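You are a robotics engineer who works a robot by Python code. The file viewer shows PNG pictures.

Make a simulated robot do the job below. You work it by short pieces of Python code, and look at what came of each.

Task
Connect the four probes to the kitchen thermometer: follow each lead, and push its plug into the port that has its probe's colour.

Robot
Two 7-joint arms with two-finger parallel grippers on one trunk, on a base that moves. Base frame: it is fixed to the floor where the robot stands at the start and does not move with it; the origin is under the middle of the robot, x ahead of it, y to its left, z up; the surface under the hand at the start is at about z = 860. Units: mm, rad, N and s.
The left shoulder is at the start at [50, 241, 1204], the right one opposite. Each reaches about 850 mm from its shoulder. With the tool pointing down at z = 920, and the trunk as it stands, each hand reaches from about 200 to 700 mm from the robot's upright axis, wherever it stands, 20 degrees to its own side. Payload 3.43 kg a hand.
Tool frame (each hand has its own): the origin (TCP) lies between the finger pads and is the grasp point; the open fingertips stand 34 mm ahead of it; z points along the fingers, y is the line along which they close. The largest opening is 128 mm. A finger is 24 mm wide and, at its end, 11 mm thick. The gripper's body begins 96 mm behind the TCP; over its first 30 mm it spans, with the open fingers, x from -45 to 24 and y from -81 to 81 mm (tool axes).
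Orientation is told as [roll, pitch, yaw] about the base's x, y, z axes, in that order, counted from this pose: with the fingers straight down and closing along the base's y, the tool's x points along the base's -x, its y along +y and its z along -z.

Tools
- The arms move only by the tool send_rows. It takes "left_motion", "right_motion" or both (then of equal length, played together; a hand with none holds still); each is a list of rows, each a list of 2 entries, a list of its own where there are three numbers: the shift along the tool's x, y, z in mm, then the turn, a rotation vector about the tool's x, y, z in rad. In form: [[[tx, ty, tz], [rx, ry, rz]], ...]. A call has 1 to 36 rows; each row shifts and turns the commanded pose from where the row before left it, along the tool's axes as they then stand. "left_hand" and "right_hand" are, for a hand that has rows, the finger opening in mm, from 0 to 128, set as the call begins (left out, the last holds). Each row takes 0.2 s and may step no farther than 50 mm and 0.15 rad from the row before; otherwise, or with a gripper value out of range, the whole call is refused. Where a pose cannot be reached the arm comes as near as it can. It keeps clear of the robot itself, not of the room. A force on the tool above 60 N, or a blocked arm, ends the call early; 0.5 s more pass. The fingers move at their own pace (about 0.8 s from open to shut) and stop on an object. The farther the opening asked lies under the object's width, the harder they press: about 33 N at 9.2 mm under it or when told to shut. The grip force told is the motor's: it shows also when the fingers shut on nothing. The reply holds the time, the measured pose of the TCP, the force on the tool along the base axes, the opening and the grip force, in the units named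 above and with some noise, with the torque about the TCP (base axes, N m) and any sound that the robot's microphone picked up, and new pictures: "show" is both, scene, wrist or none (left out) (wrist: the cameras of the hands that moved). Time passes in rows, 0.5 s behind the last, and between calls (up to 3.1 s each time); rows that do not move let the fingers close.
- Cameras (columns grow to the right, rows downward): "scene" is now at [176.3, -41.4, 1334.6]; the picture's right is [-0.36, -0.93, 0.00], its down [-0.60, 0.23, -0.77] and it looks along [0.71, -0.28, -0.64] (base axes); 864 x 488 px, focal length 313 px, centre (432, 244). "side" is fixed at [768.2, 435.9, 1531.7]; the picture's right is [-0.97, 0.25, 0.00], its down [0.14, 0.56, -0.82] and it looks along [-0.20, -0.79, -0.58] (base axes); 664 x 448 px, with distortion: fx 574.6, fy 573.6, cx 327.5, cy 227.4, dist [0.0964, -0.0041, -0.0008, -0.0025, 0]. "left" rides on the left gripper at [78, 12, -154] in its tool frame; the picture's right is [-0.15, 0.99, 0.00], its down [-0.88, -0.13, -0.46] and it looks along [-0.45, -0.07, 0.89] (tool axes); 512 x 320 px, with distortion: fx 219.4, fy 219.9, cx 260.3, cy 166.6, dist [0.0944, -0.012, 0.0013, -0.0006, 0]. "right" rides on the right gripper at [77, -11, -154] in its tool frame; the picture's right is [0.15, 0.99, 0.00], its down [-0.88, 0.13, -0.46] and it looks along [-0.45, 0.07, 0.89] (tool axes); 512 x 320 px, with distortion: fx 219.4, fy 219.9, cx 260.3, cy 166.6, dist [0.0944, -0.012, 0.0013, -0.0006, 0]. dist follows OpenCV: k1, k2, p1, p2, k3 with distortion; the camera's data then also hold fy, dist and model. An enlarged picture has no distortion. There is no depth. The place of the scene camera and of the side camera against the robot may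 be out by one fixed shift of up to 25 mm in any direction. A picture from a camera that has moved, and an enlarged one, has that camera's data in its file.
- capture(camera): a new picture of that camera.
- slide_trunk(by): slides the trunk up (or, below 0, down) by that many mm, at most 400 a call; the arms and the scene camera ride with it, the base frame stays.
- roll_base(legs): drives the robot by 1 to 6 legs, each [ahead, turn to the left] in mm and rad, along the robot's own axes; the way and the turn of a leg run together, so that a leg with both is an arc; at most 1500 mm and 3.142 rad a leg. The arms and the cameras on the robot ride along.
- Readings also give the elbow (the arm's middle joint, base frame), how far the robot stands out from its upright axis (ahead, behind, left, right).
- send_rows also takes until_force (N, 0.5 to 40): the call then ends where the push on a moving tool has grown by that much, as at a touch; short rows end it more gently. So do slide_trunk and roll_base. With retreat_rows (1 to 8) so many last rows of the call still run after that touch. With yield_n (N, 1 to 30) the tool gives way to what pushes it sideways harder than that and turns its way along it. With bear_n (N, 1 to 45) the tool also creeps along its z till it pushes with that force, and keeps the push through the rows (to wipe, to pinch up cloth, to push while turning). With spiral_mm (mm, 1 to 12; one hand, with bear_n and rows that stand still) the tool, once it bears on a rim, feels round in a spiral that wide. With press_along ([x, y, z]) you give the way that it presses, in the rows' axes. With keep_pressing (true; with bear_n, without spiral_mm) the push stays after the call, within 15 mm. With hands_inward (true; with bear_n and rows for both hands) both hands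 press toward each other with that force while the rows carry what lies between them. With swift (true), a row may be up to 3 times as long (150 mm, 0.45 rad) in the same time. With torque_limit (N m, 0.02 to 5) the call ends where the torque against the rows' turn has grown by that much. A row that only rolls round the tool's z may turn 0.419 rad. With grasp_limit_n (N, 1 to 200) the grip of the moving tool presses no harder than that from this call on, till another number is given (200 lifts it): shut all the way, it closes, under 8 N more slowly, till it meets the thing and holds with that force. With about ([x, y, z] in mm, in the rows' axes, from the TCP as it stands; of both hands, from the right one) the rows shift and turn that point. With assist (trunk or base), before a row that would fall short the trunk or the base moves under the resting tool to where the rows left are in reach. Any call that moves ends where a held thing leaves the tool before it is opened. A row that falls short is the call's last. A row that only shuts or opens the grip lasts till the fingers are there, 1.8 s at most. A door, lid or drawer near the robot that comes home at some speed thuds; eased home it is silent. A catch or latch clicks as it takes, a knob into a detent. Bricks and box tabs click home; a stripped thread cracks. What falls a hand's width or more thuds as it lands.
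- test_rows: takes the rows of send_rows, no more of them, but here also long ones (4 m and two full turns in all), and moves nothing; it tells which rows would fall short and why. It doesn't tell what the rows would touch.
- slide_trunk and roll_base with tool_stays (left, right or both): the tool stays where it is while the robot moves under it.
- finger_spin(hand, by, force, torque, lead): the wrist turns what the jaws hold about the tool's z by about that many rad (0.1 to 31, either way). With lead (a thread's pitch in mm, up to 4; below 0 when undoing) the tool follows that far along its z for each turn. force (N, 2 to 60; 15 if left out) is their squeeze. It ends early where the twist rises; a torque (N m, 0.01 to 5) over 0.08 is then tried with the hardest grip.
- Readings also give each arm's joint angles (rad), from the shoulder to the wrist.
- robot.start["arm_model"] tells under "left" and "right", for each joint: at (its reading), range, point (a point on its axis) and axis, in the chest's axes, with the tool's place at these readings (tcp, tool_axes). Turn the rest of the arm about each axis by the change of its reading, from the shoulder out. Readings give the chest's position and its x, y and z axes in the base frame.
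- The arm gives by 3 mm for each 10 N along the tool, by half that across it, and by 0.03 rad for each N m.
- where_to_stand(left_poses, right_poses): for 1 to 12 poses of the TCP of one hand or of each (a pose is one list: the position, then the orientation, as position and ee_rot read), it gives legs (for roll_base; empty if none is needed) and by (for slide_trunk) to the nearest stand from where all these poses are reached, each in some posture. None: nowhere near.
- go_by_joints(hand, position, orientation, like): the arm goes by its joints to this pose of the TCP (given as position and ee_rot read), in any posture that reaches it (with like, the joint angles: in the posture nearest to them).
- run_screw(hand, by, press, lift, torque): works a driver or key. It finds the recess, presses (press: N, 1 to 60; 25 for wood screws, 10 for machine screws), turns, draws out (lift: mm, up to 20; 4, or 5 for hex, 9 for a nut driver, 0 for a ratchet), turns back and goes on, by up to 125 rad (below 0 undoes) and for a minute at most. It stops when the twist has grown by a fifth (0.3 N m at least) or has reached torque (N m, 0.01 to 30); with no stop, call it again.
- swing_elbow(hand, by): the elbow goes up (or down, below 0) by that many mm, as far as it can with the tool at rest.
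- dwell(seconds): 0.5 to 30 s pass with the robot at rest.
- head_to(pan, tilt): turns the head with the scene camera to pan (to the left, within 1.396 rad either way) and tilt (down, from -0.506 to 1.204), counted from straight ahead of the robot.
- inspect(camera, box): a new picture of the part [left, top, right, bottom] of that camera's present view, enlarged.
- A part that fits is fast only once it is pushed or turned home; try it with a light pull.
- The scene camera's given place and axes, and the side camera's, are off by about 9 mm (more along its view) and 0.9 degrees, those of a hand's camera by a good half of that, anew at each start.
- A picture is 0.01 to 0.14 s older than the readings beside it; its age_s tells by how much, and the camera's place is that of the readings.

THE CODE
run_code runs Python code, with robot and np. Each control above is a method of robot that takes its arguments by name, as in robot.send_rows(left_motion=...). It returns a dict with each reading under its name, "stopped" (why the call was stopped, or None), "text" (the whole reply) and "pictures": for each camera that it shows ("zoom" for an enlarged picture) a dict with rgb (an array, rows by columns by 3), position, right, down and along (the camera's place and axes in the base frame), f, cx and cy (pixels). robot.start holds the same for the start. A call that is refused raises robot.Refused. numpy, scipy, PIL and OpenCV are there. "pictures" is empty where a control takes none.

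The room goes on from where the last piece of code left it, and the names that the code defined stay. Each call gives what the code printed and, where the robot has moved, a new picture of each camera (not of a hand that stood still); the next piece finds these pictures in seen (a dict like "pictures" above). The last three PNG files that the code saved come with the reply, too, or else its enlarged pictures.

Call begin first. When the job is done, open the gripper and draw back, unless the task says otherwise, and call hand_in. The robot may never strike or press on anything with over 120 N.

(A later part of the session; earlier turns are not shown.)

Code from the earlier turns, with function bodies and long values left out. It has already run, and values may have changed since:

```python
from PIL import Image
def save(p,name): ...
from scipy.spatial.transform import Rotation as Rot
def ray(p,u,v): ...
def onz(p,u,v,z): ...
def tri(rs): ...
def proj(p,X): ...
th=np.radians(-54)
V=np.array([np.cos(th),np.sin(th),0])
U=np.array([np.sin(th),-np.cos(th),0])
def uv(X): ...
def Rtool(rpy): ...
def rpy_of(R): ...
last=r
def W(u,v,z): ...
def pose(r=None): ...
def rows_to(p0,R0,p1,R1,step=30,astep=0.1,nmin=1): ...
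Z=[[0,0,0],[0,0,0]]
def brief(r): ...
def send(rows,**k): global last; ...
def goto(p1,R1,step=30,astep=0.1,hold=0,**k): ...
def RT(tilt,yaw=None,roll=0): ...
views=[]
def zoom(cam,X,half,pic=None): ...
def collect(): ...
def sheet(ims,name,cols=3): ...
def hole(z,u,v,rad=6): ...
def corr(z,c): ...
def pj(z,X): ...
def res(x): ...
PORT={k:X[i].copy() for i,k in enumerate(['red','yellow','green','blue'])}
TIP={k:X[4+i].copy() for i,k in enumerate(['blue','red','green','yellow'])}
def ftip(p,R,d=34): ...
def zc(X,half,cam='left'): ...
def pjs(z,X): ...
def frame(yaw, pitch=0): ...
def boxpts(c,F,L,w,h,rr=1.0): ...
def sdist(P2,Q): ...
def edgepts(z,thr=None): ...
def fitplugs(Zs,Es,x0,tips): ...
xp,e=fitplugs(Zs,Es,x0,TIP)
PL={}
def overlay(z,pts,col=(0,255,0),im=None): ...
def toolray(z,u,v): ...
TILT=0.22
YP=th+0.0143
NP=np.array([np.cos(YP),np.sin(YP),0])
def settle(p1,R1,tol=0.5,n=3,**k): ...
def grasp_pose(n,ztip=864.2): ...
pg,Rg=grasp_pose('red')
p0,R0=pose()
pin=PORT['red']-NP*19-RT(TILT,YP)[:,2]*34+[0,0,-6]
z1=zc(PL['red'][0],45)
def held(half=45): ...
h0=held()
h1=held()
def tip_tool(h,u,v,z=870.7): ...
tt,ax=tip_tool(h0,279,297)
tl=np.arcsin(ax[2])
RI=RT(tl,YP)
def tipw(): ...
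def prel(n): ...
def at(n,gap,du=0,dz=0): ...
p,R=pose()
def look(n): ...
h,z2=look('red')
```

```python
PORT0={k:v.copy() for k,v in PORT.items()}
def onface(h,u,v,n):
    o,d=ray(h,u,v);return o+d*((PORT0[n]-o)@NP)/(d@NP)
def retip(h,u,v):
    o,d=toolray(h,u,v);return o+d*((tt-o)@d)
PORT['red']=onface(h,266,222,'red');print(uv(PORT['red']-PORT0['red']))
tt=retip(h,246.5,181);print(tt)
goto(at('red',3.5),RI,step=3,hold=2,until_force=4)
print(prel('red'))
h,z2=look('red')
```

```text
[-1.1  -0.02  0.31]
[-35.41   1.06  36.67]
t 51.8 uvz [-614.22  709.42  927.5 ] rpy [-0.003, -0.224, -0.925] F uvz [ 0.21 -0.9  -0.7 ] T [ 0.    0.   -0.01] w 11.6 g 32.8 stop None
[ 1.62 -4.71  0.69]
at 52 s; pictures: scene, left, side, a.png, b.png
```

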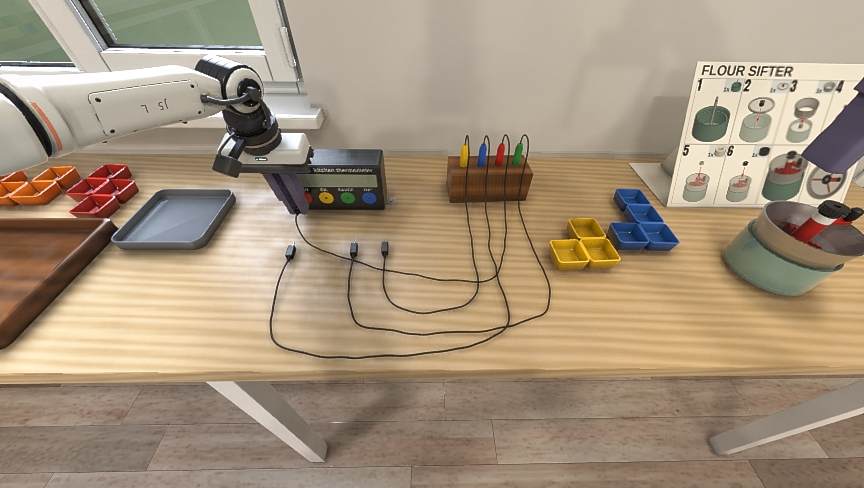

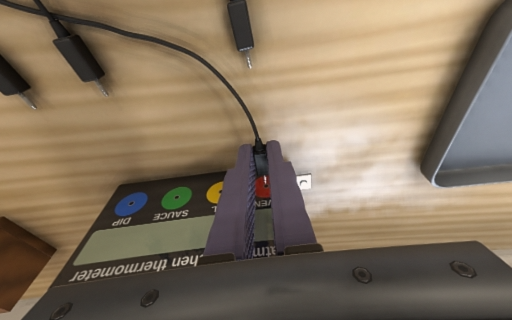

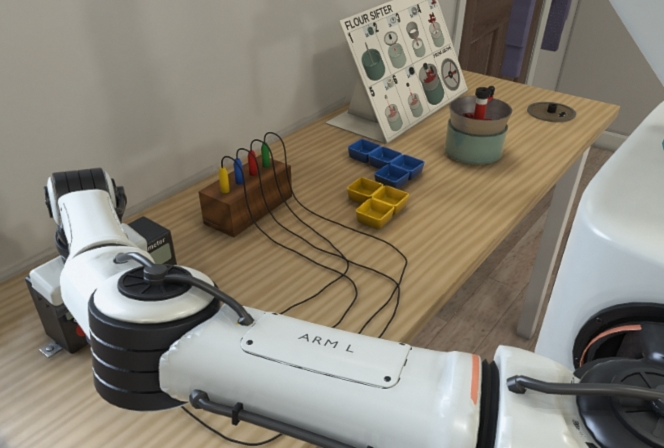

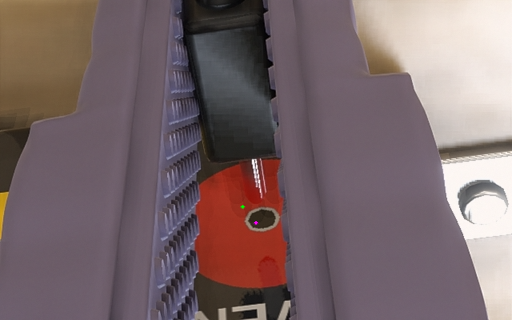

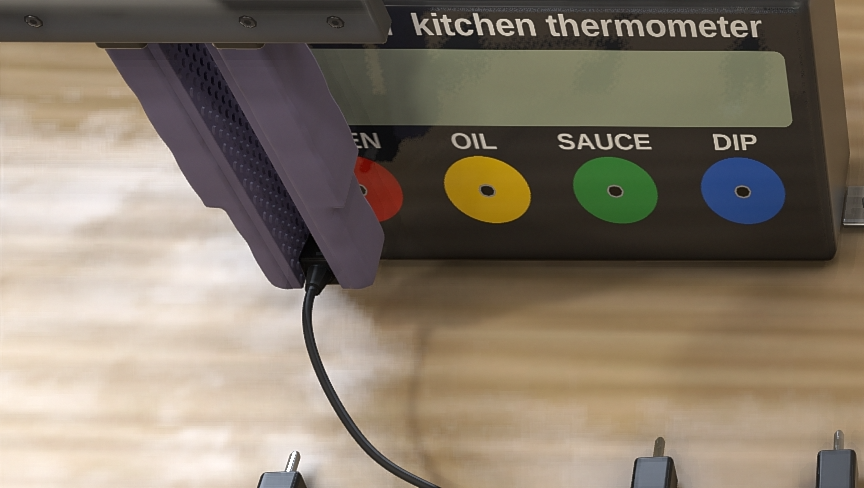

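```python
def he(z):
    C=np.c_[z['right'],z['down'],z['along']]
    return z['tR'].T@(z['position']-z['tp']),Rot.from_matrix(z['tR'].T@C).as_rotvec()*57.3
for v in views: print(*he(v[1]))
for z in (z1,h0,h1,h): print('c',*he(z))
for i in range(3):
    q=robot.capture(camera='left')['pictures']['left'];q['tp'],q['tR']=pose();print(q['position'],*he(q))
print(last['text'])
for i in range(3):
    last=robot.dwell(seconds=0.5);brief(last)
    q=robot.capture(camera='left')['pictures']['left'];q['tp'],q['tR']=pose();print(q['position'],*he(q))
h,z2=look('red')
```

```text
[  75.96   10.86 -153.81] [-19.92 -23.27  96.3 ]
[  75.7    10.66 -153.33] [-20.07 -23.1   96.34]
[  74.17   12.81 -154.73] [-19.97 -23.14  96.45]
[  76.43   11.13 -153.37] [-20.12 -23.03  96.31]
[  75.06   10.93 -153.9 ] [-20.11 -23.29  96.51]
[  77.5    11.72 -154.82] [-20.17 -23.23  96.33]
[  77.23   10.73 -152.44] [-20.06 -23.13  96.46]
[  75.88   11.03 -153.04] [-20.03 -23.24  96.43]
c [  75.23   12.4  -145.5 ] [-20.28 -23.13  96.34]
c [  74.39   12.15 -143.67] [-20.27 -23.09  96.37]
c [  75.62   11.7  -144.25] [-20.18 -23.18  96.43]
c [  76.05   14.81 -145.08] [-20.25 -23.27  96.36]
[ 859.9 -116.4 1060. ] [  77.4    14.49 -153.57] [-20.06 -23.4   96.37]
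[ 859.9 -116.4 1060. ] [  77.4    14.49 -153.57] [-20.06 -23.4   96.37]
[ 859.9 -116.4 1060. ] [  77.4    14.49 -153.57] [-20.06 -23.4   96.37]
time: 51.8
left_position: [913.9, -212.9, 927.5]
left_ee_rot: [-0.003, -0.224, -0.925]
left_contact_force: [-0.7, 0.6, -0.7]
left_mean force: [0.33, -0.28, -0.57]
left_wrist_torque: [0.0, 0.0, -0.01]
left_gripper_width: 11.6
left_finger_force: 32.8
left_joint angles: [1.583, 0.419, -1.812, 0.859, -1.504, 1.196, -2.677]
left_elbow: [805.5, 118.2, 1206.1]
right_position: [249.3, -318.6, 1238.9]
right_ee_rot: [0.002, -0.001, -0.941]
right_contact_force: [-0.4, -0.3, 0.7]
right_mean force: [-0.55, -0.24, 0.21]
right_wrist_torque: [-0.01, -0.03, -0.01]
right_gripper_width: 128.0
right_finger_force: 0.1
right_joint angles: [-0.161, 2.246, 0.579, 1.719, -0.841, 1.766, -2.66]
right_elbow: [-3.1, -174.1, 1402.3]
left joints allow a turn about the tool's z of: [0.175, -5.76]
trunk travel left (down, up): [-374.0, 27.0]
robot x, y, heading: [320.9, 188.1, -0.939]
stands out: [694.0, 280.0, 416.0, 550.0]
chest position: [322.0, 185.7, 1206.1]
chest axes: [[0.5899, -0.8075, 0.0], [0.8075, 0.5899, 0.0], [0.0, 0.0, 1.0]]
head pan, tilt: [0.0, 0.799]
t 52.3 uvz [-614.28  709.34  927.5 ] rpy [-0.005, -0.224, -0.925] F uvz [0.37 0.85 0.1 ] T [ 0.02 -0.03  0.01] w 11.6 g 33.5 stop None
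[ 860.  -116.4 1060.1] [  77.24   14.2  -153.67] [-20.14 -23.31  96.38]
t 52.8 uvz [-614.36  709.39  927.5 ] rpy [-0.005, -0.224, -0.925] F uvz [-0.29 -0.9   0.2 ] T [0.01 0.01 0.  ] w 11.6 g 32.6 stop None
[ 860.  -116.4 1060.1] [  77.3    14.12 -153.68] [-20.14 -23.3   96.38]
t 53.3 uvz [-614.28  709.34  927.5 ] rpy [-0.005, -0.224, -0.925] F uvz [-0.68 -0.25  0.2 ] T [ 0.   -0.01  0.05] w 11.6 g 33.2 stop None
[ 860.  -116.4 1060.1] [  77.24   14.2  -153.67] [-20.14 -23.3   96.38]
at 53 s; pictures: scene, side, a.png, b.png
```

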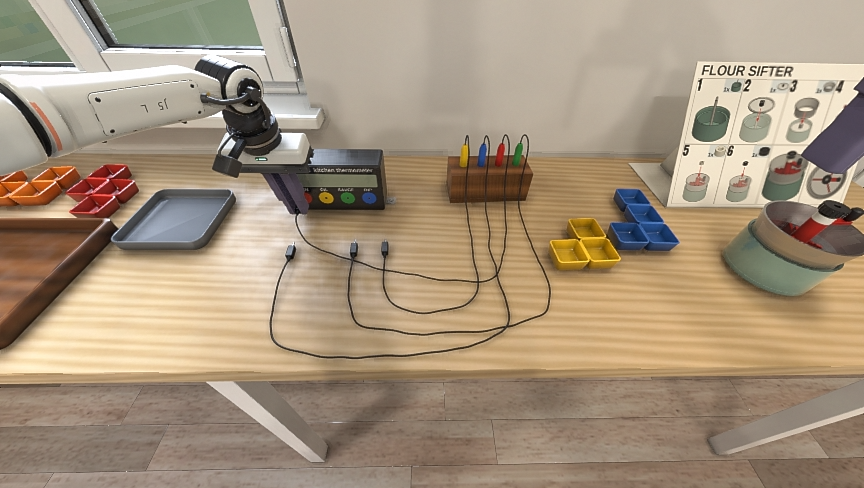

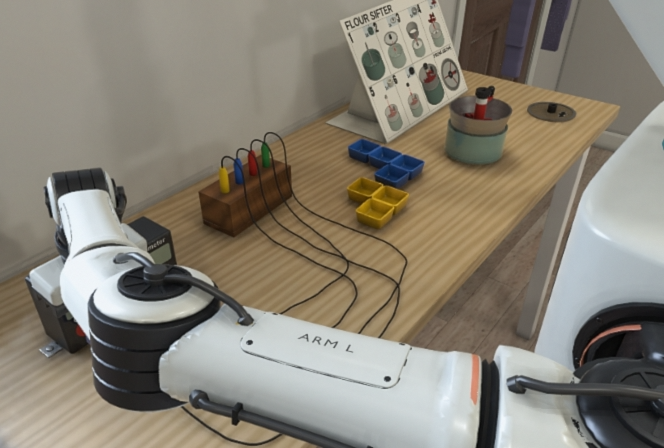

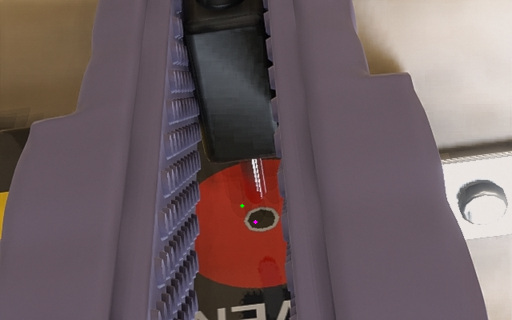

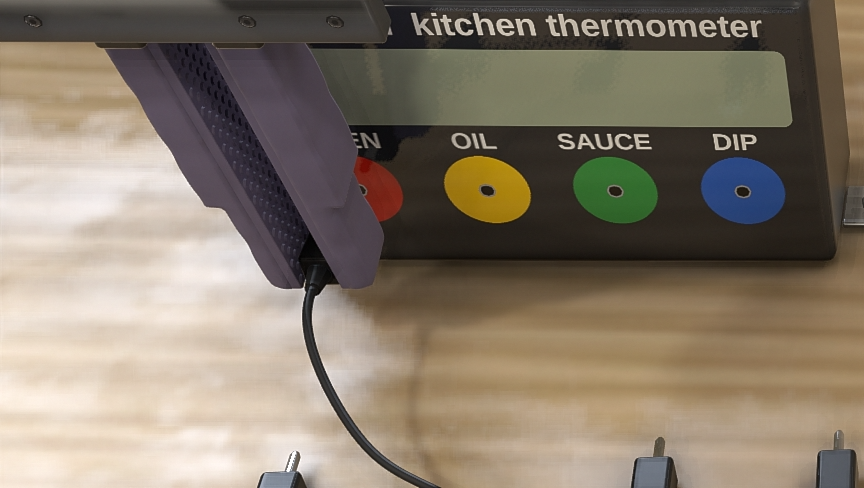

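```python
hs=[he(v[1]) for v in views]
T_HE=np.mean([a for a,b in hs],0)+[0,0.4,0];R_HE=Rot.from_rotvec(np.mean([b for a,b in hs],0)/57.3).as_matrix()
def camR(z): return np.c_[z['right'],z['down'],z['along']]
def cpose():
    q=robot.capture(camera='left')['pictures']['left']
    C=camR(q);u_,s_,vt=np.linalg.svd(C);R=u_@vt@R_HE.T
    return q['position']-R@T_HE,R
def pose(r=None): return cpose()
def brief(r):
    p,R=cpose()
    f=np.array(r.get('left_mean force',r['left_contact_force']))
    print('t',r['time'],'uvz',uv(p),'read',uv(np.array(r['left_position'])),'rpy',np.round(rpy_of(R),3).tolist(),'F',uv(f),'T',uv(np.array(r['left_wrist_torque'])),'w',r['left_gripper_width'],'g',r['left_finger_force'],'stop',r['stopped'])
    for l in r['text'].split('\n'):
        if any(w in l.lower() for w in('sound','click','heard','thud','spiral','sank','touch')): print('   ',l)
tc=camR(h0).T@(onz(h0,279,297,870.7)-h0['position'])
h,z2=look('red')
tt=h['tR'].T@(h['position']+camR(h)@tc-h['tp']);print(tt)
h,z2=look('red')
Hh=onface(h,261,219.5,'red');print(uv(Hh-PORT0['red']))
PORT['red']=Hh;print(prel('red'))
Image.open('a.png').crop((180,130,340,260)).resize((960,780),Image.BICUBIC).save('c.png')
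```

```text
[-35.03   1.13  35.24]
[-2.1  -0.03 -0.03]
[ 0.13 -6.35  2.36]
at 53 s; pictures: a.png, b.png, c.png
```

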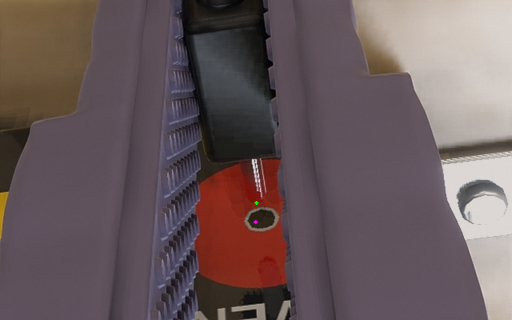

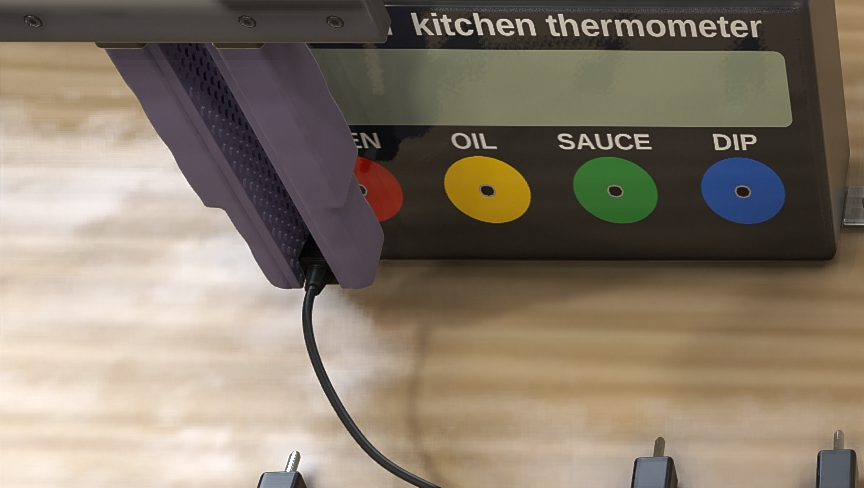

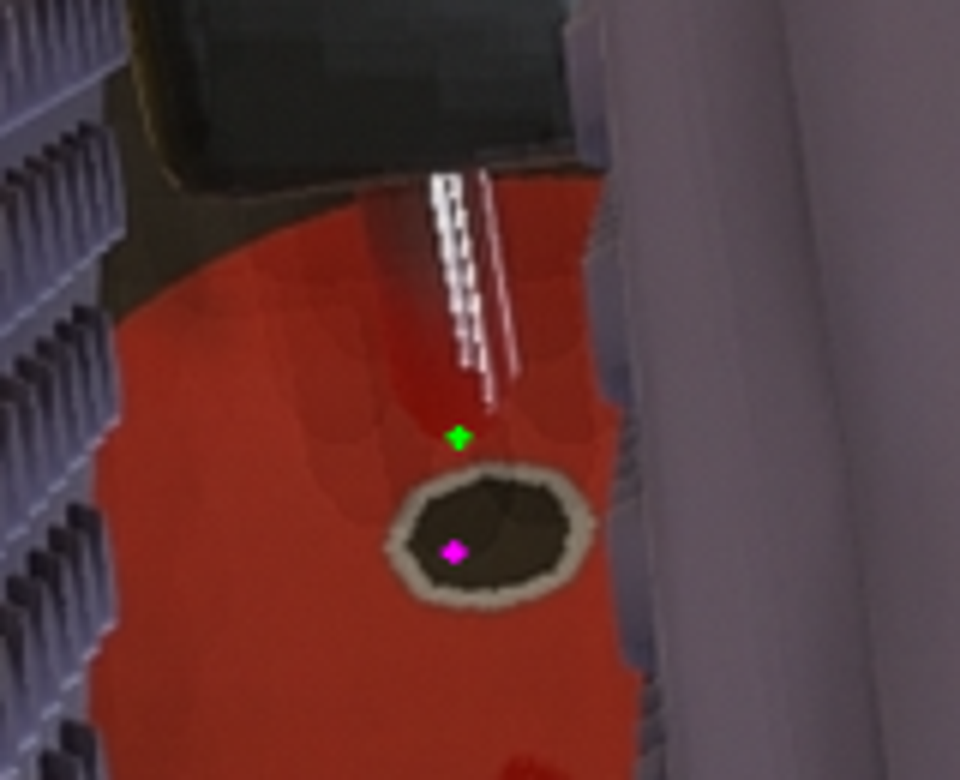

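```python
def shift(d,step=1.0,hold=2,**k):
    p,R=pose();d=np.array(d,float)
    dw=np.cross(NP,[0,0,1])*d[0]+NP*d[1]+np.array([0,0,d[2]])
    return send(rows_to(p,R,p+dw,R,step)+[Z]*hold,**k)
shift([0,3,-1.2])
print(prel('red'))
shift([0,8,0],step=0.7,until_force=4)
print(prel('red'))
h,z2=look('red')
```

```text
t 54.6 uvz [-615.79  712.11  925.3 ] read [-615.94  711.65  926.  ] rpy [-0.005, -0.225, -0.924] F [-0.17  0.25  0.27] T [0.01 0.05 0.03] w 11.6 g 33.3 stop None
[ 1.07 -2.65  0.17]
t 57.6 uvz [-616.78  718.37  926.19] read [-616.1   718.57  925.1 ] rpy [-0.005, -0.22, -0.926] F [ 0.39 -1.31 -1.92] T [-0.16 -0.01 -0.03] w 11.6 g 32.7 stop None
[0.22 3.49 0.86]
at 58 s; pictures: scene, left, side, a.png, b.png
```

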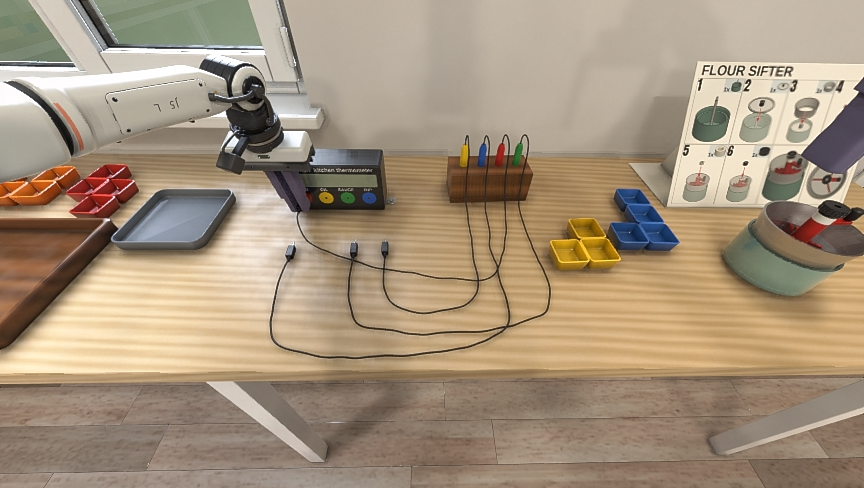

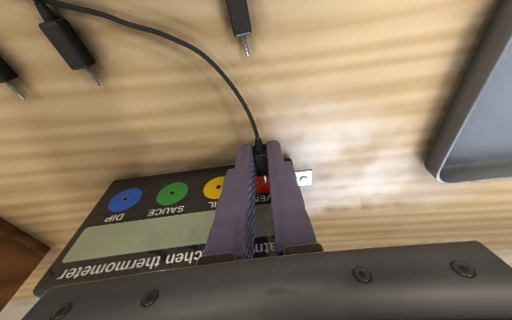

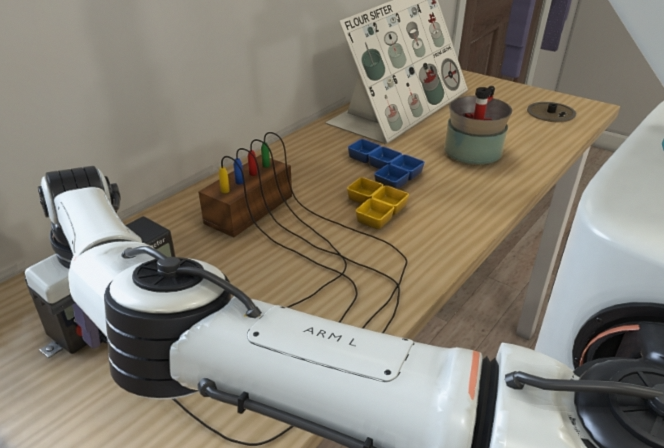

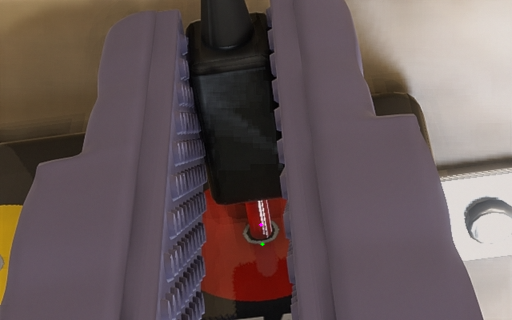

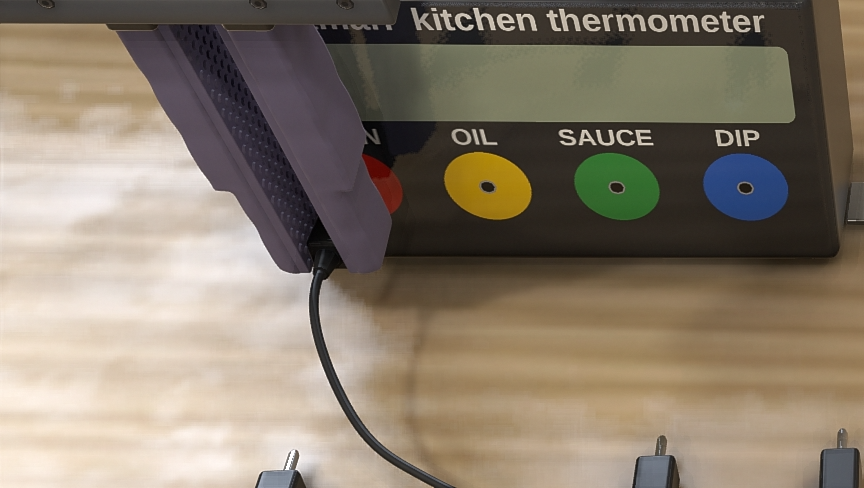

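```python
for i in range(3):
    r=shift([0,3,-0.4 if i==0 else 0],step=0.6,until_force=12)
    print(prel('red'))
    if r['stopped']: break
print(r['text'])
h,z2=look('red')
```

```text
t 59.4 uvz [-616.12  719.7   925.37] read [-615.68  721.36  925.9 ] rpy [-0.006, -0.219, -0.924] F [ 0.09 -3.94 -2.06] T [-0.24 -0.    0.01] w 11.6 g 32.7 stop None
[ 0.86  4.77 -0.01]
t 61.2 uvz [-616.04  724.66  925.78] read [-616.91  723.24  926.6 ] rpy [-0.006, -0.217, -0.926] F [ 0.19 -4.62 -1.81] T [-0.22  0.02 -0.03] w 11.6 g 33.3 stop None
[1.06 9.69 0.32]
t 63.0 uvz [-616.56  725.35  925.87] read [-616.96  726.24  925.4 ] rpy [-0.004, -0.212, -0.923] F [ 0.37 -8.45 -2.09] T [-0.29 -0.01  0.  ] w 11.6 g 32.8 stop None
[ 0.35 10.24  0.19]
time: 63.0
left_position: [926.0, -224.9, 925.4]
left_ee_rot: [-0.002, -0.211, -0.925]
left_contact_force: [-6.1, 6.9, -1.8]
left_mean force: [-5.27, 6.62, -2.09]
left_wrist_torque: [0.23, 0.18, 0.0]
left_gripper_width: 11.6
left_finger_force: 32.8
left_joint angles: [1.552, 0.318, -1.785, 0.642, -1.471, 1.223, -2.796]
left_elbow: [782.3, 91.0, 1195.5]
right_position: [249.1, -318.1, 1239.2]
right_ee_rot: [0.0, 0.0, -0.94]
right_contact_force: [0.0, 0.1, -0.3]
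right_mean force: [0.22, 0.38, 0.17]
right_wrist_torque: [0.01, -0.01, 0.02]
right_gripper_width: 128.0
right_finger_force: 0.1
right_joint angles: [-0.161, 2.246, 0.579, 1.719, -0.841, 1.766, -2.66]
right_elbow: [-3.1, -174.1, 1402.3]
left joints allow a turn about the tool's z of: [0.175, -5.76]
trunk travel left (down, up): [-374.0, 27.0]
robot x, y, heading: [320.9, 188.1, -0.939]
stands out: [712.0, 280.0, 382.0, 550.0]
chest position: [320.0, 186.1, 1205.3]
chest axes: [[0.59, -0.8074, 0.0006], [0.8074, 0.59, -0.0001], [-0.0003, 0.0005, 1.0]]
head pan, tilt: [0.0, 0.799]
at 63 s; pictures: scene, left, side, a.png, b.png
```

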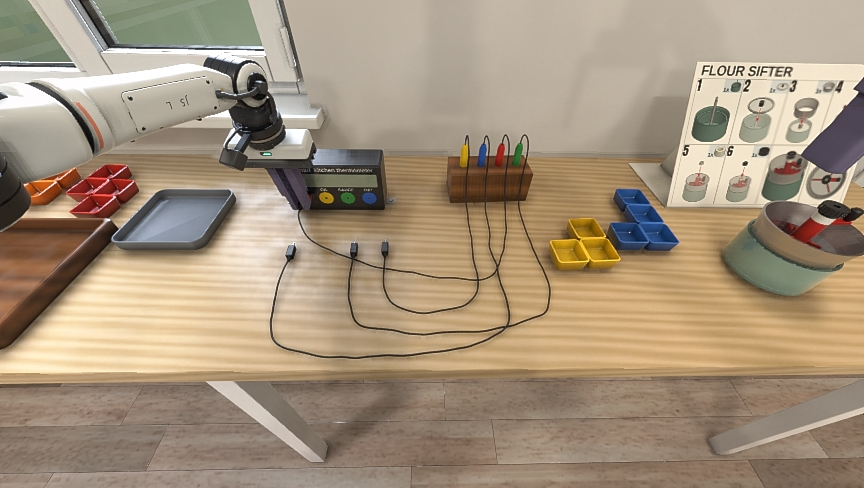

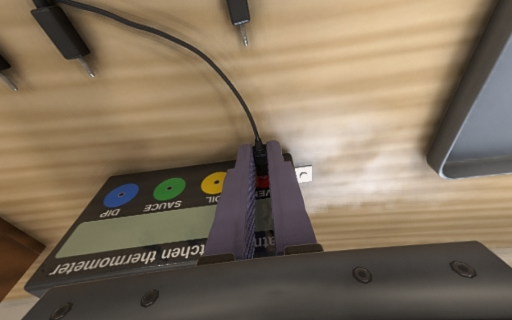

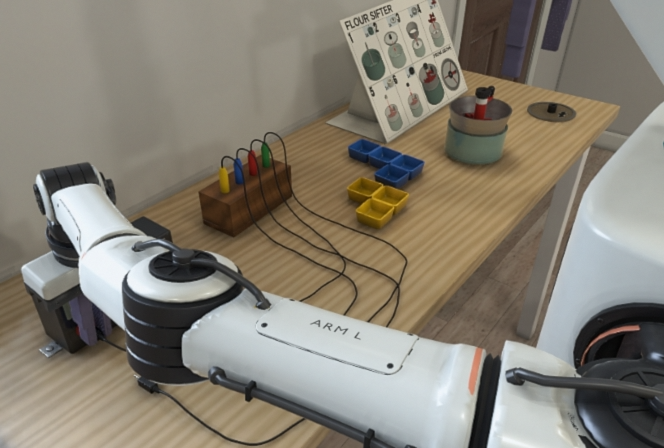

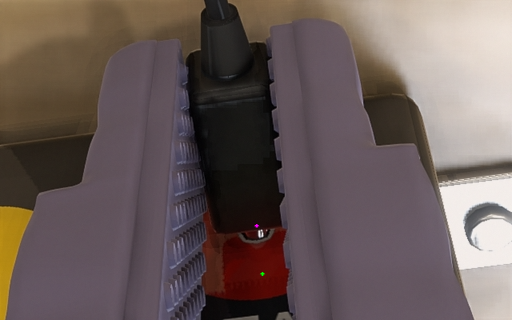

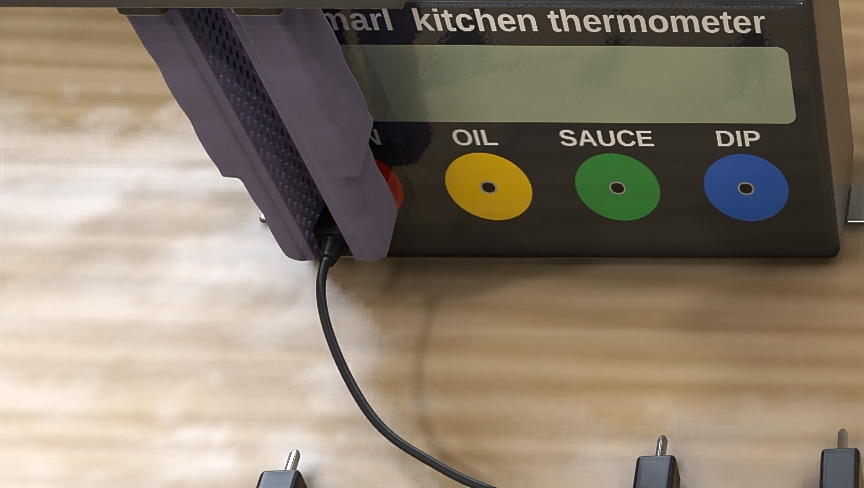

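```python
for i in range(4):
    r=shift([0,2.5,-0.2],step=0.5,until_force=12)
    print(prel('red'),r['left_joint angles'])
    f=uv(np.array(r['left_contact_force']))
    if r['stopped'] or f[1]<-17: break
print(r['text'])
h,z2=look('red')
```

```text
t 64.8 uvz [-616.42  727.47  927.07] read [-615.94  727.97  926.2 ] rpy [-0.003, -0.208, -0.925] F [ -0.09 -12.23  -1.49] T [-0.42  0.01  0.01] w 11.6 g 33.8 stop None
[ 0.61 12.25  1.24] [1.548, 0.297, -1.782, 0.599, -1.464, 1.234, -2.819]
t 66.6 uvz [-616.51  730.66  926.96] read [-616.65  731.08  926.8 ] rpy [-0.006, -0.214, -0.927] F [ 1.79 -9.36 -0.61] T [-0.31 -0.03 -0.01] w 11.6 g 32.6 stop None
    heard: snap
[ 0.75 15.62  1.38] [1.543, 0.286, -1.778, 0.574, -1.463, 1.227, -2.836]
t 68.4 uvz [-615.28  731.37  927.68] read [-616.42  731.41  926.9 ] rpy [-0.003, -0.209, -0.925] F [  0.3  -14.21   0.23] T [-0.38 -0.02  0.03] w 11.6 g 33.1 stop None
[ 1.8  16.17  1.89] [1.539, 0.269, -1.775, 0.541, -1.459, 1.237, -2.85]
t 70.2 uvz [-616.91  731.52  926.47] read [-615.73  731.16  926.3 ] rpy [-0.005, -0.201, -0.925] F [  0.4  -21.8    1.36] T [-0.45 -0.03  0.03] w 11.6 g 33.6 stop None
[ 0.22 16.13  0.35] [1.534, 0.246, -1.77, 0.494, -1.452, 1.25, -2.876]
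time: 70.2
left_position: [927.9, -229.6, 926.3]
left_ee_rot: [-0.004, -0.201, -0.924]
left_contact_force: [-12.4, 17.7, 2.2]
left_mean force: [-13.14, 17.4, 1.36]
left_wrist_torque: [0.35, 0.29, 0.03]
left_gripper_width: 11.6
left_finger_force: 33.6
left_joint angles: [1.534, 0.246, -1.77, 0.494, -1.452, 1.25, -2.876]
left_elbow: [769.5, 74.9, 1191.7]
right_position: [247.6, -316.1, 1239.7]
right_ee_rot: [0.001, -0.001, -0.939]
right_contact_force: [-0.2, -0.5, -0.9]
right_mean force: [-0.17, 0.18, 0.31]
right_wrist_torque: [-0.02, 0.01, 0.02]
right_gripper_width: 128.0
right_finger_force: 0.1
right_joint angles: [-0.161, 2.246, 0.579, 1.719, -0.841, 1.766, -2.66]
right_elbow: [-3.1, -174.1, 1402.3]
left joints allow a turn about the tool's z of: [0.0, -5.934]
trunk travel left (down, up): [-374.0, 27.0]
robot x, y, heading: [320.8, 188.2, -0.939]
stands out: [718.0, 280.0, 358.0, 550.0]
chest position: [318.2, 187.7, 1207.6]
chest axes: [[0.59, -0.8074, 0.0024], [0.8074, 0.59, 0.0], [-0.0014, 0.0019, 1.0]]
head pan, tilt: [0.0, 0.799]
at 70 s; pictures: scene, left, side, a.png, b.png
```

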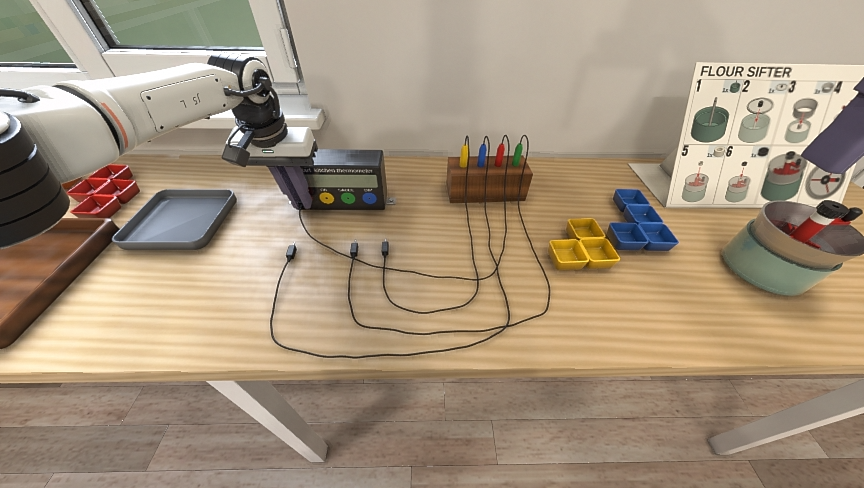

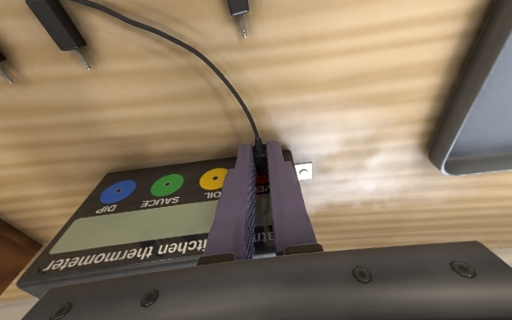

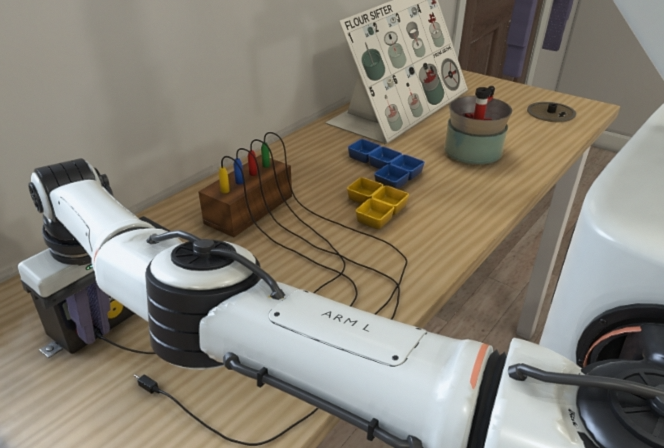

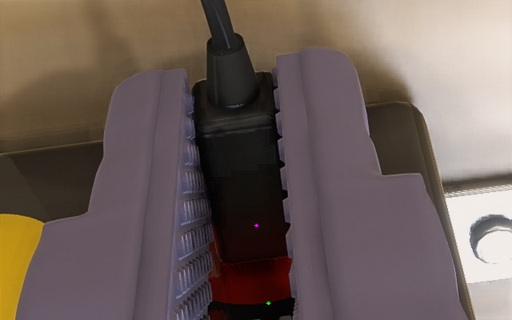

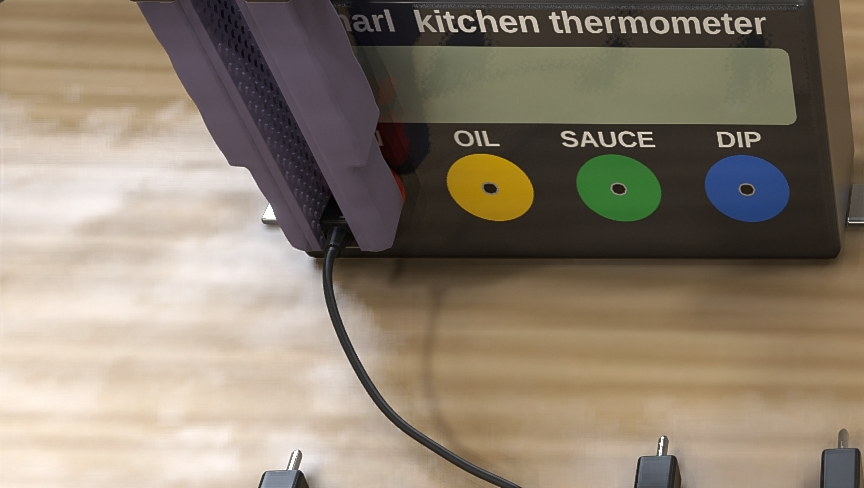

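```python
r=shift([0,-5,0.3],step=1)
f=uv(np.array(r['left_mean force']))
r=shift([0,min(0,(f[1]+0.5)/3.2),0],step=1)
print(prel('red'))
send([Z]*4,left_hand=26)
p,R=pose()
goto(p-NP*8+[0,0,35],R,step=6,hold=1)
p,R=pose()
goto(p-NP*50+U*30+[0,0,15],RT(0.3),step=15,hold=2)
h=zc(PORT['red']-NP*12,60);save(h,'a.png')
z2=zoom('scene',PORT['red']-NP*15,72);save(z2,'b.png')
```

```text
t 71.9 uvz [-617.14  731.04  926.87] read [-615.72  730.66  925.8 ] rpy [-0.003, -0.217, -0.926] F [ 0.6  -7.69 -1.18] T [-0.27 -0.04  0.  ] w 11.6 g 33.0 stop None
t 73.0 uvz [-615.45  731.05  926.28] read [-615.86  730.63  925.3 ] rpy [-0.004, -0.219, -0.925] F [ 0.12 -3.7  -2.12] T [-0.21 -0.01  0.  ] w 11.6 g 32.5 stop None
[ 1.66 16.12  0.91]
t 74.4 uvz [-616.67  731.14  924.95] read [-616.42  731.91  926.2 ] rpy [-0.005, -0.22, -0.926] F [ 0.26 -0.97 -0.58] T [ 0.01 -0.01 -0.02] w 25.9 g 0.1 stop None
t 76.0 uvz [-617.12  724.11  961.4 ] read [-616.89  723.1   961.5 ] rpy [-0.004, -0.221, -0.924] F [ 0.99  0.52 -1.  ] T [ 0.    0.   -0.02] w 25.9 g 0.0 stop None
t 77.7 uvz [-585.3   675.21  974.9 ] read [-585.74  675.63  976.9 ] rpy [0.001, -0.298, -0.946] F [ 0.14 -0.14  0.11] T [ 0.03  0.03 -0.01] w 25.9 g 0.1 stop None
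at 78 s; pictures: scene, left, side, a.png, b.png
```

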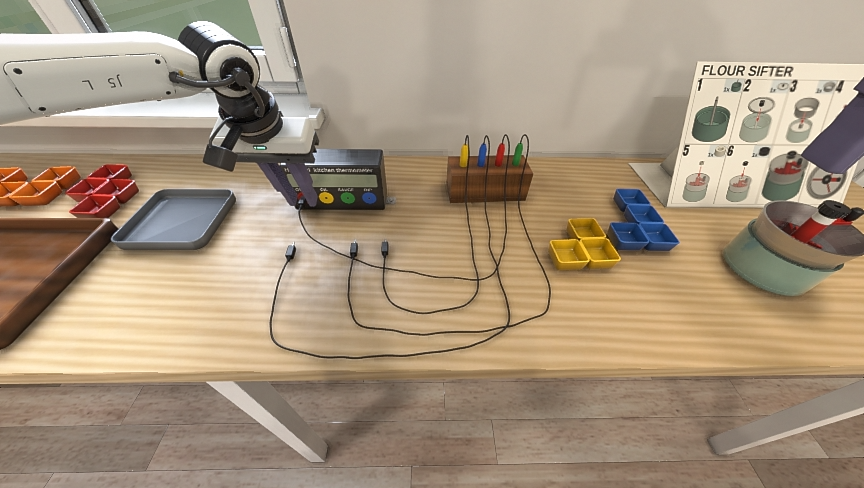

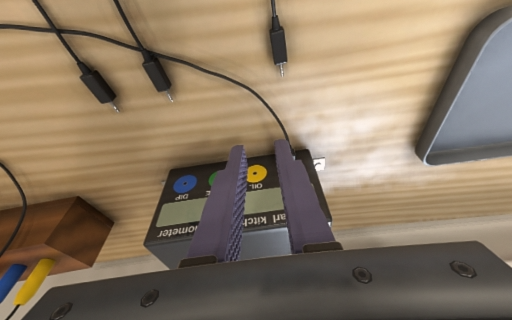

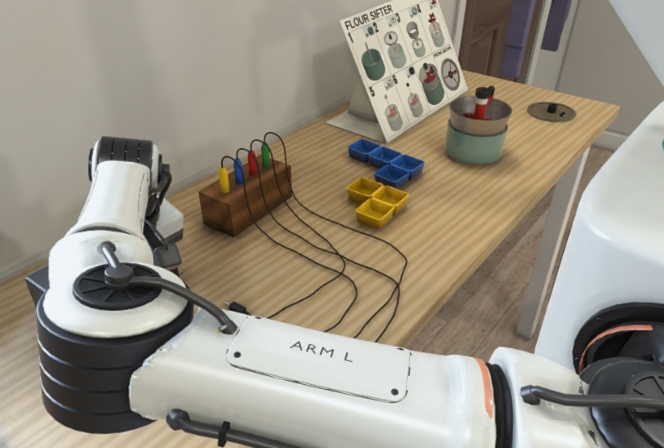

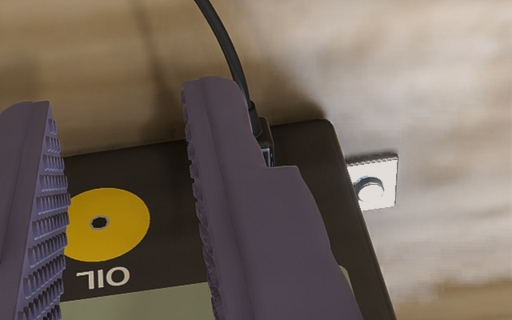

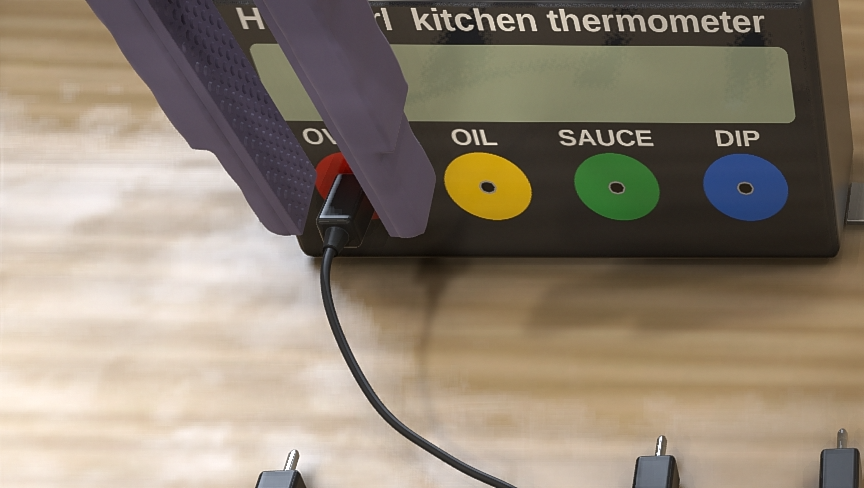

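```python
goto(W(-520,640,985),RT(0.3),step=15,hold=1,left_hand=60)
last=robot.slide_trunk(by=-60,tool_stays='left');brief(last);print(last['left_joint angles'],last['left_elbow'],last['right_position'])
goto(W(-495,640,945),RT(0.15),step=15,hold=2)
g1=zc(PL['green'][0]-V*8,70);
Image.fromarray(overlay(g1,np.vstack([boxpts(PL['green'][0],frame(PL['green'][1]),*xp[:3],rr=0),TIP['green']]))).save('a.png')
z2=zoom('scene',PL['green'][0],72);save(z2,'b.png')
```

```text
t 79.3 uvz [-519.62  638.8   987.  ] read [-520.46  639.07  988.  ] rpy [0.003, -0.303, -0.937] F [ 0.05  0.58 -0.8 ] T [ 0.02  0.02 -0.01] w 59.5 g 0.1 stop None
t 80.8 uvz [-520.71  638.59  987.64] read [-520.76  640.03  988.3 ] rpy [0.001, -0.3, -0.936] F [ 0.52 -0.13 -1.4 ] T [ 0.04 -0.02  0.03] w 59.5 g 0.0 stop None
[1.868, 0.478, -1.813, 1.386, -1.531, 1.33, -2.234] [809.9, 140.9, 1222.6] [249.6, -316.7, 1179.0]
t 82.0 uvz [-493.89  640.44  947.02] read [-495.   640.6  944.6] rpy [-0.0, -0.152, -0.943] F [ 0.06  0.32 -0.6 ] T [-0.01 -0.    0.04] w 59.5 g 0.0 stop None
at 82 s; pictures: scene, right, left, side, a.png, b.png
```

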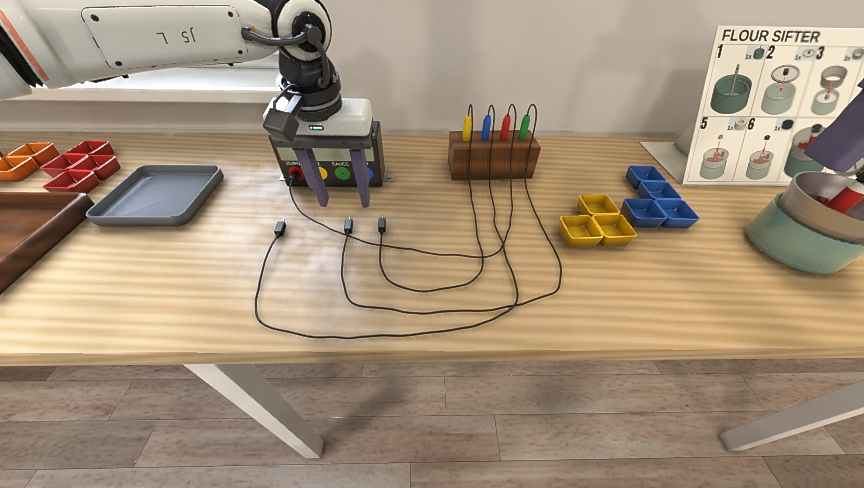

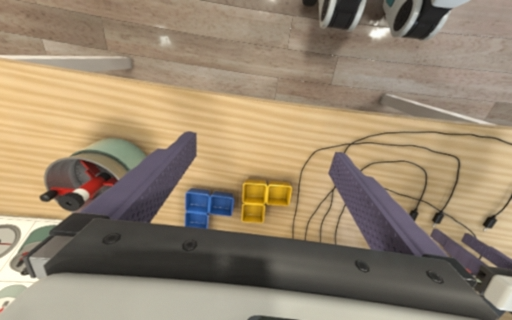

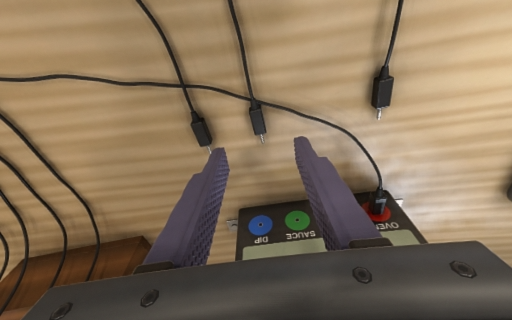

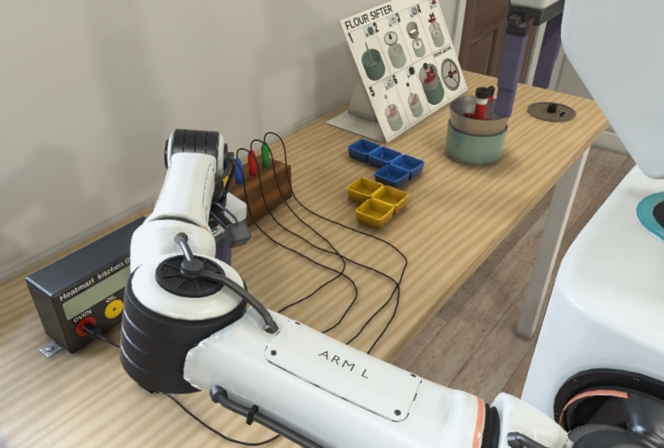

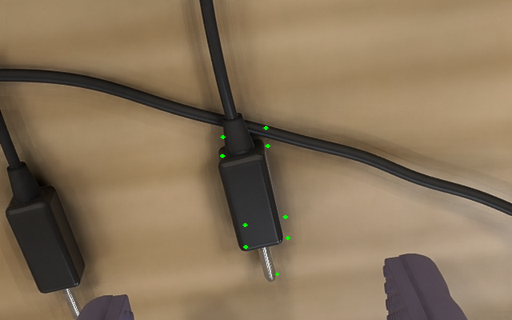

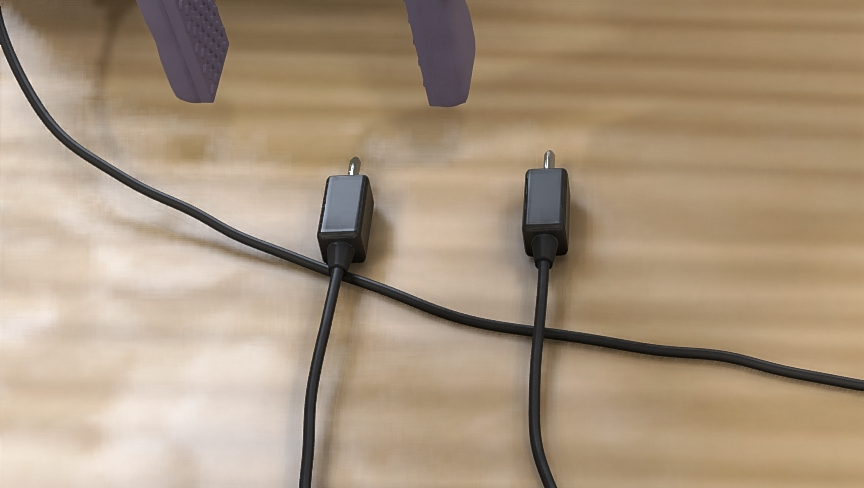

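```python
Tg=onz(g1,272,281,870.7);Bg=onz(g1,233,118,870.0)
yg=np.arctan2(*(Tg-Bg)[[1,0]]);print(uv(Tg),uv(Bg),np.degrees(yg-th),np.linalg.norm(Tg-Bg))
cg=Tg-frame(yg)[:,0]*27.3;cg[2]=869.6
for q in [(200,115),(260,129),(290,138),(320,146),(350,152),(380,161),(420,179)]:
    print(q,frame(yg).T@(onz(g1,*q,864.5)-cg),frame(yg).T@(onz(g1,*q,869)-cg))
# scene view, shifted so that the pin tip agrees
o=Tg-onz(z2,354,157,870.7);print(o)
for q in [(310,264),(280,252),(250,240),(220,227),(190,209)]:
    print(q,frame(yg).T@(onz(z2,*q,864.5)+o-cg),frame(yg).T@(onz(z2,*q,869)+o-cg))
```

```text
[-497.39  664.12  870.7 ] [-493.94  614.64  870.  ] 3.9873063278298115 49.611350517113856
(200, 115) [-23.23  -8.84  -5.1 ] [-24.65  -8.3   -0.6 ]
(260, 129) [-15.96   5.97  -5.1 ] [-17.54   6.2   -0.6 ]
(290, 138) [-11.72  13.4   -5.1 ] [-13.39  13.47  -0.6 ]
(320, 146) [-7.69 20.99 -5.1 ] [-9.44 20.91 -0.6 ]
(350, 152) [-4.17 28.78 -5.1 ] [-5.99 28.53 -0.6 ]
(380, 161) [ 0.26 36.54 -5.1 ] [-1.66 36.12 -0.6 ]
(420, 179) [ 8.04 46.9  -5.1 ] [ 5.96 46.27 -0.6 ]
[-30.03 -10.19   0.  ]
(310, 264) [-15.12   9.69  -5.1 ] [-19.91   8.16  -0.6 ]
(280, 252) [-9.1  19.63 -5.1 ] [-13.96  17.99  -0.6 ]
(250, 240) [-2.99 29.71 -5.1 ] [-7.92 27.95 -0.6 ]
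(220, 227) [ 3.65 39.99 -5.1 ] [-1.35 38.12 -0.6 ]
(190, 209) [12.77 50.82 -5.1 ] [ 7.67 48.83 -0.6 ]
at 82 s; pictures: none, as the robot has not moved
```

```python
PL['green']=(cg,yg)
def grasp_pose(n,ztip=864.2,back=6,tilt=0.22):
    c,y=PL[n];R=RT(tilt,y);F=frame(y)
    t=c-F[:,0]*back;t[2]=ztip
    return t-R[:,2]*34,R
pg,Rg=grasp_pose('green',867.3,3.5,0.2)
goto(pg+[0,0,18],Rg,step=10,hold=3,left_hand=22)
goto(pg+[0,0,12],Rg,step=3,hold=2)
g1=held();
Image.fromarray(overlay(g1,np.vstack([boxpts(cg,frame(yg),*xp[:3],rr=0),Tg]))).save('a.png')
z2=zoom('scene',cg,72);save(z2,'b.png')
print(uv(pg))
```

```text
t 83.5 uvz [-495.91  627.85  917.99] read [-495.99  627.84  917.8 ] rpy [-0.0, -0.203, -0.882] F [-0.23 -0.23  0.  ] T [-0.02  0.03 -0.02] w 21.8 g 0.2 stop None
t 84.5 uvz [-495.41  625.3   911.03] read [-494.78  626.1   912.1 ] rpy [0.0, -0.199, -0.867] F [-0.06 -0.12 -0.4 ] T [0.03 0.   0.01] w 21.8 g 0.0 stop None
[-494.78  626.66  900.62]
at 85 s; pictures: scene, left, side, a.png, b.png
```

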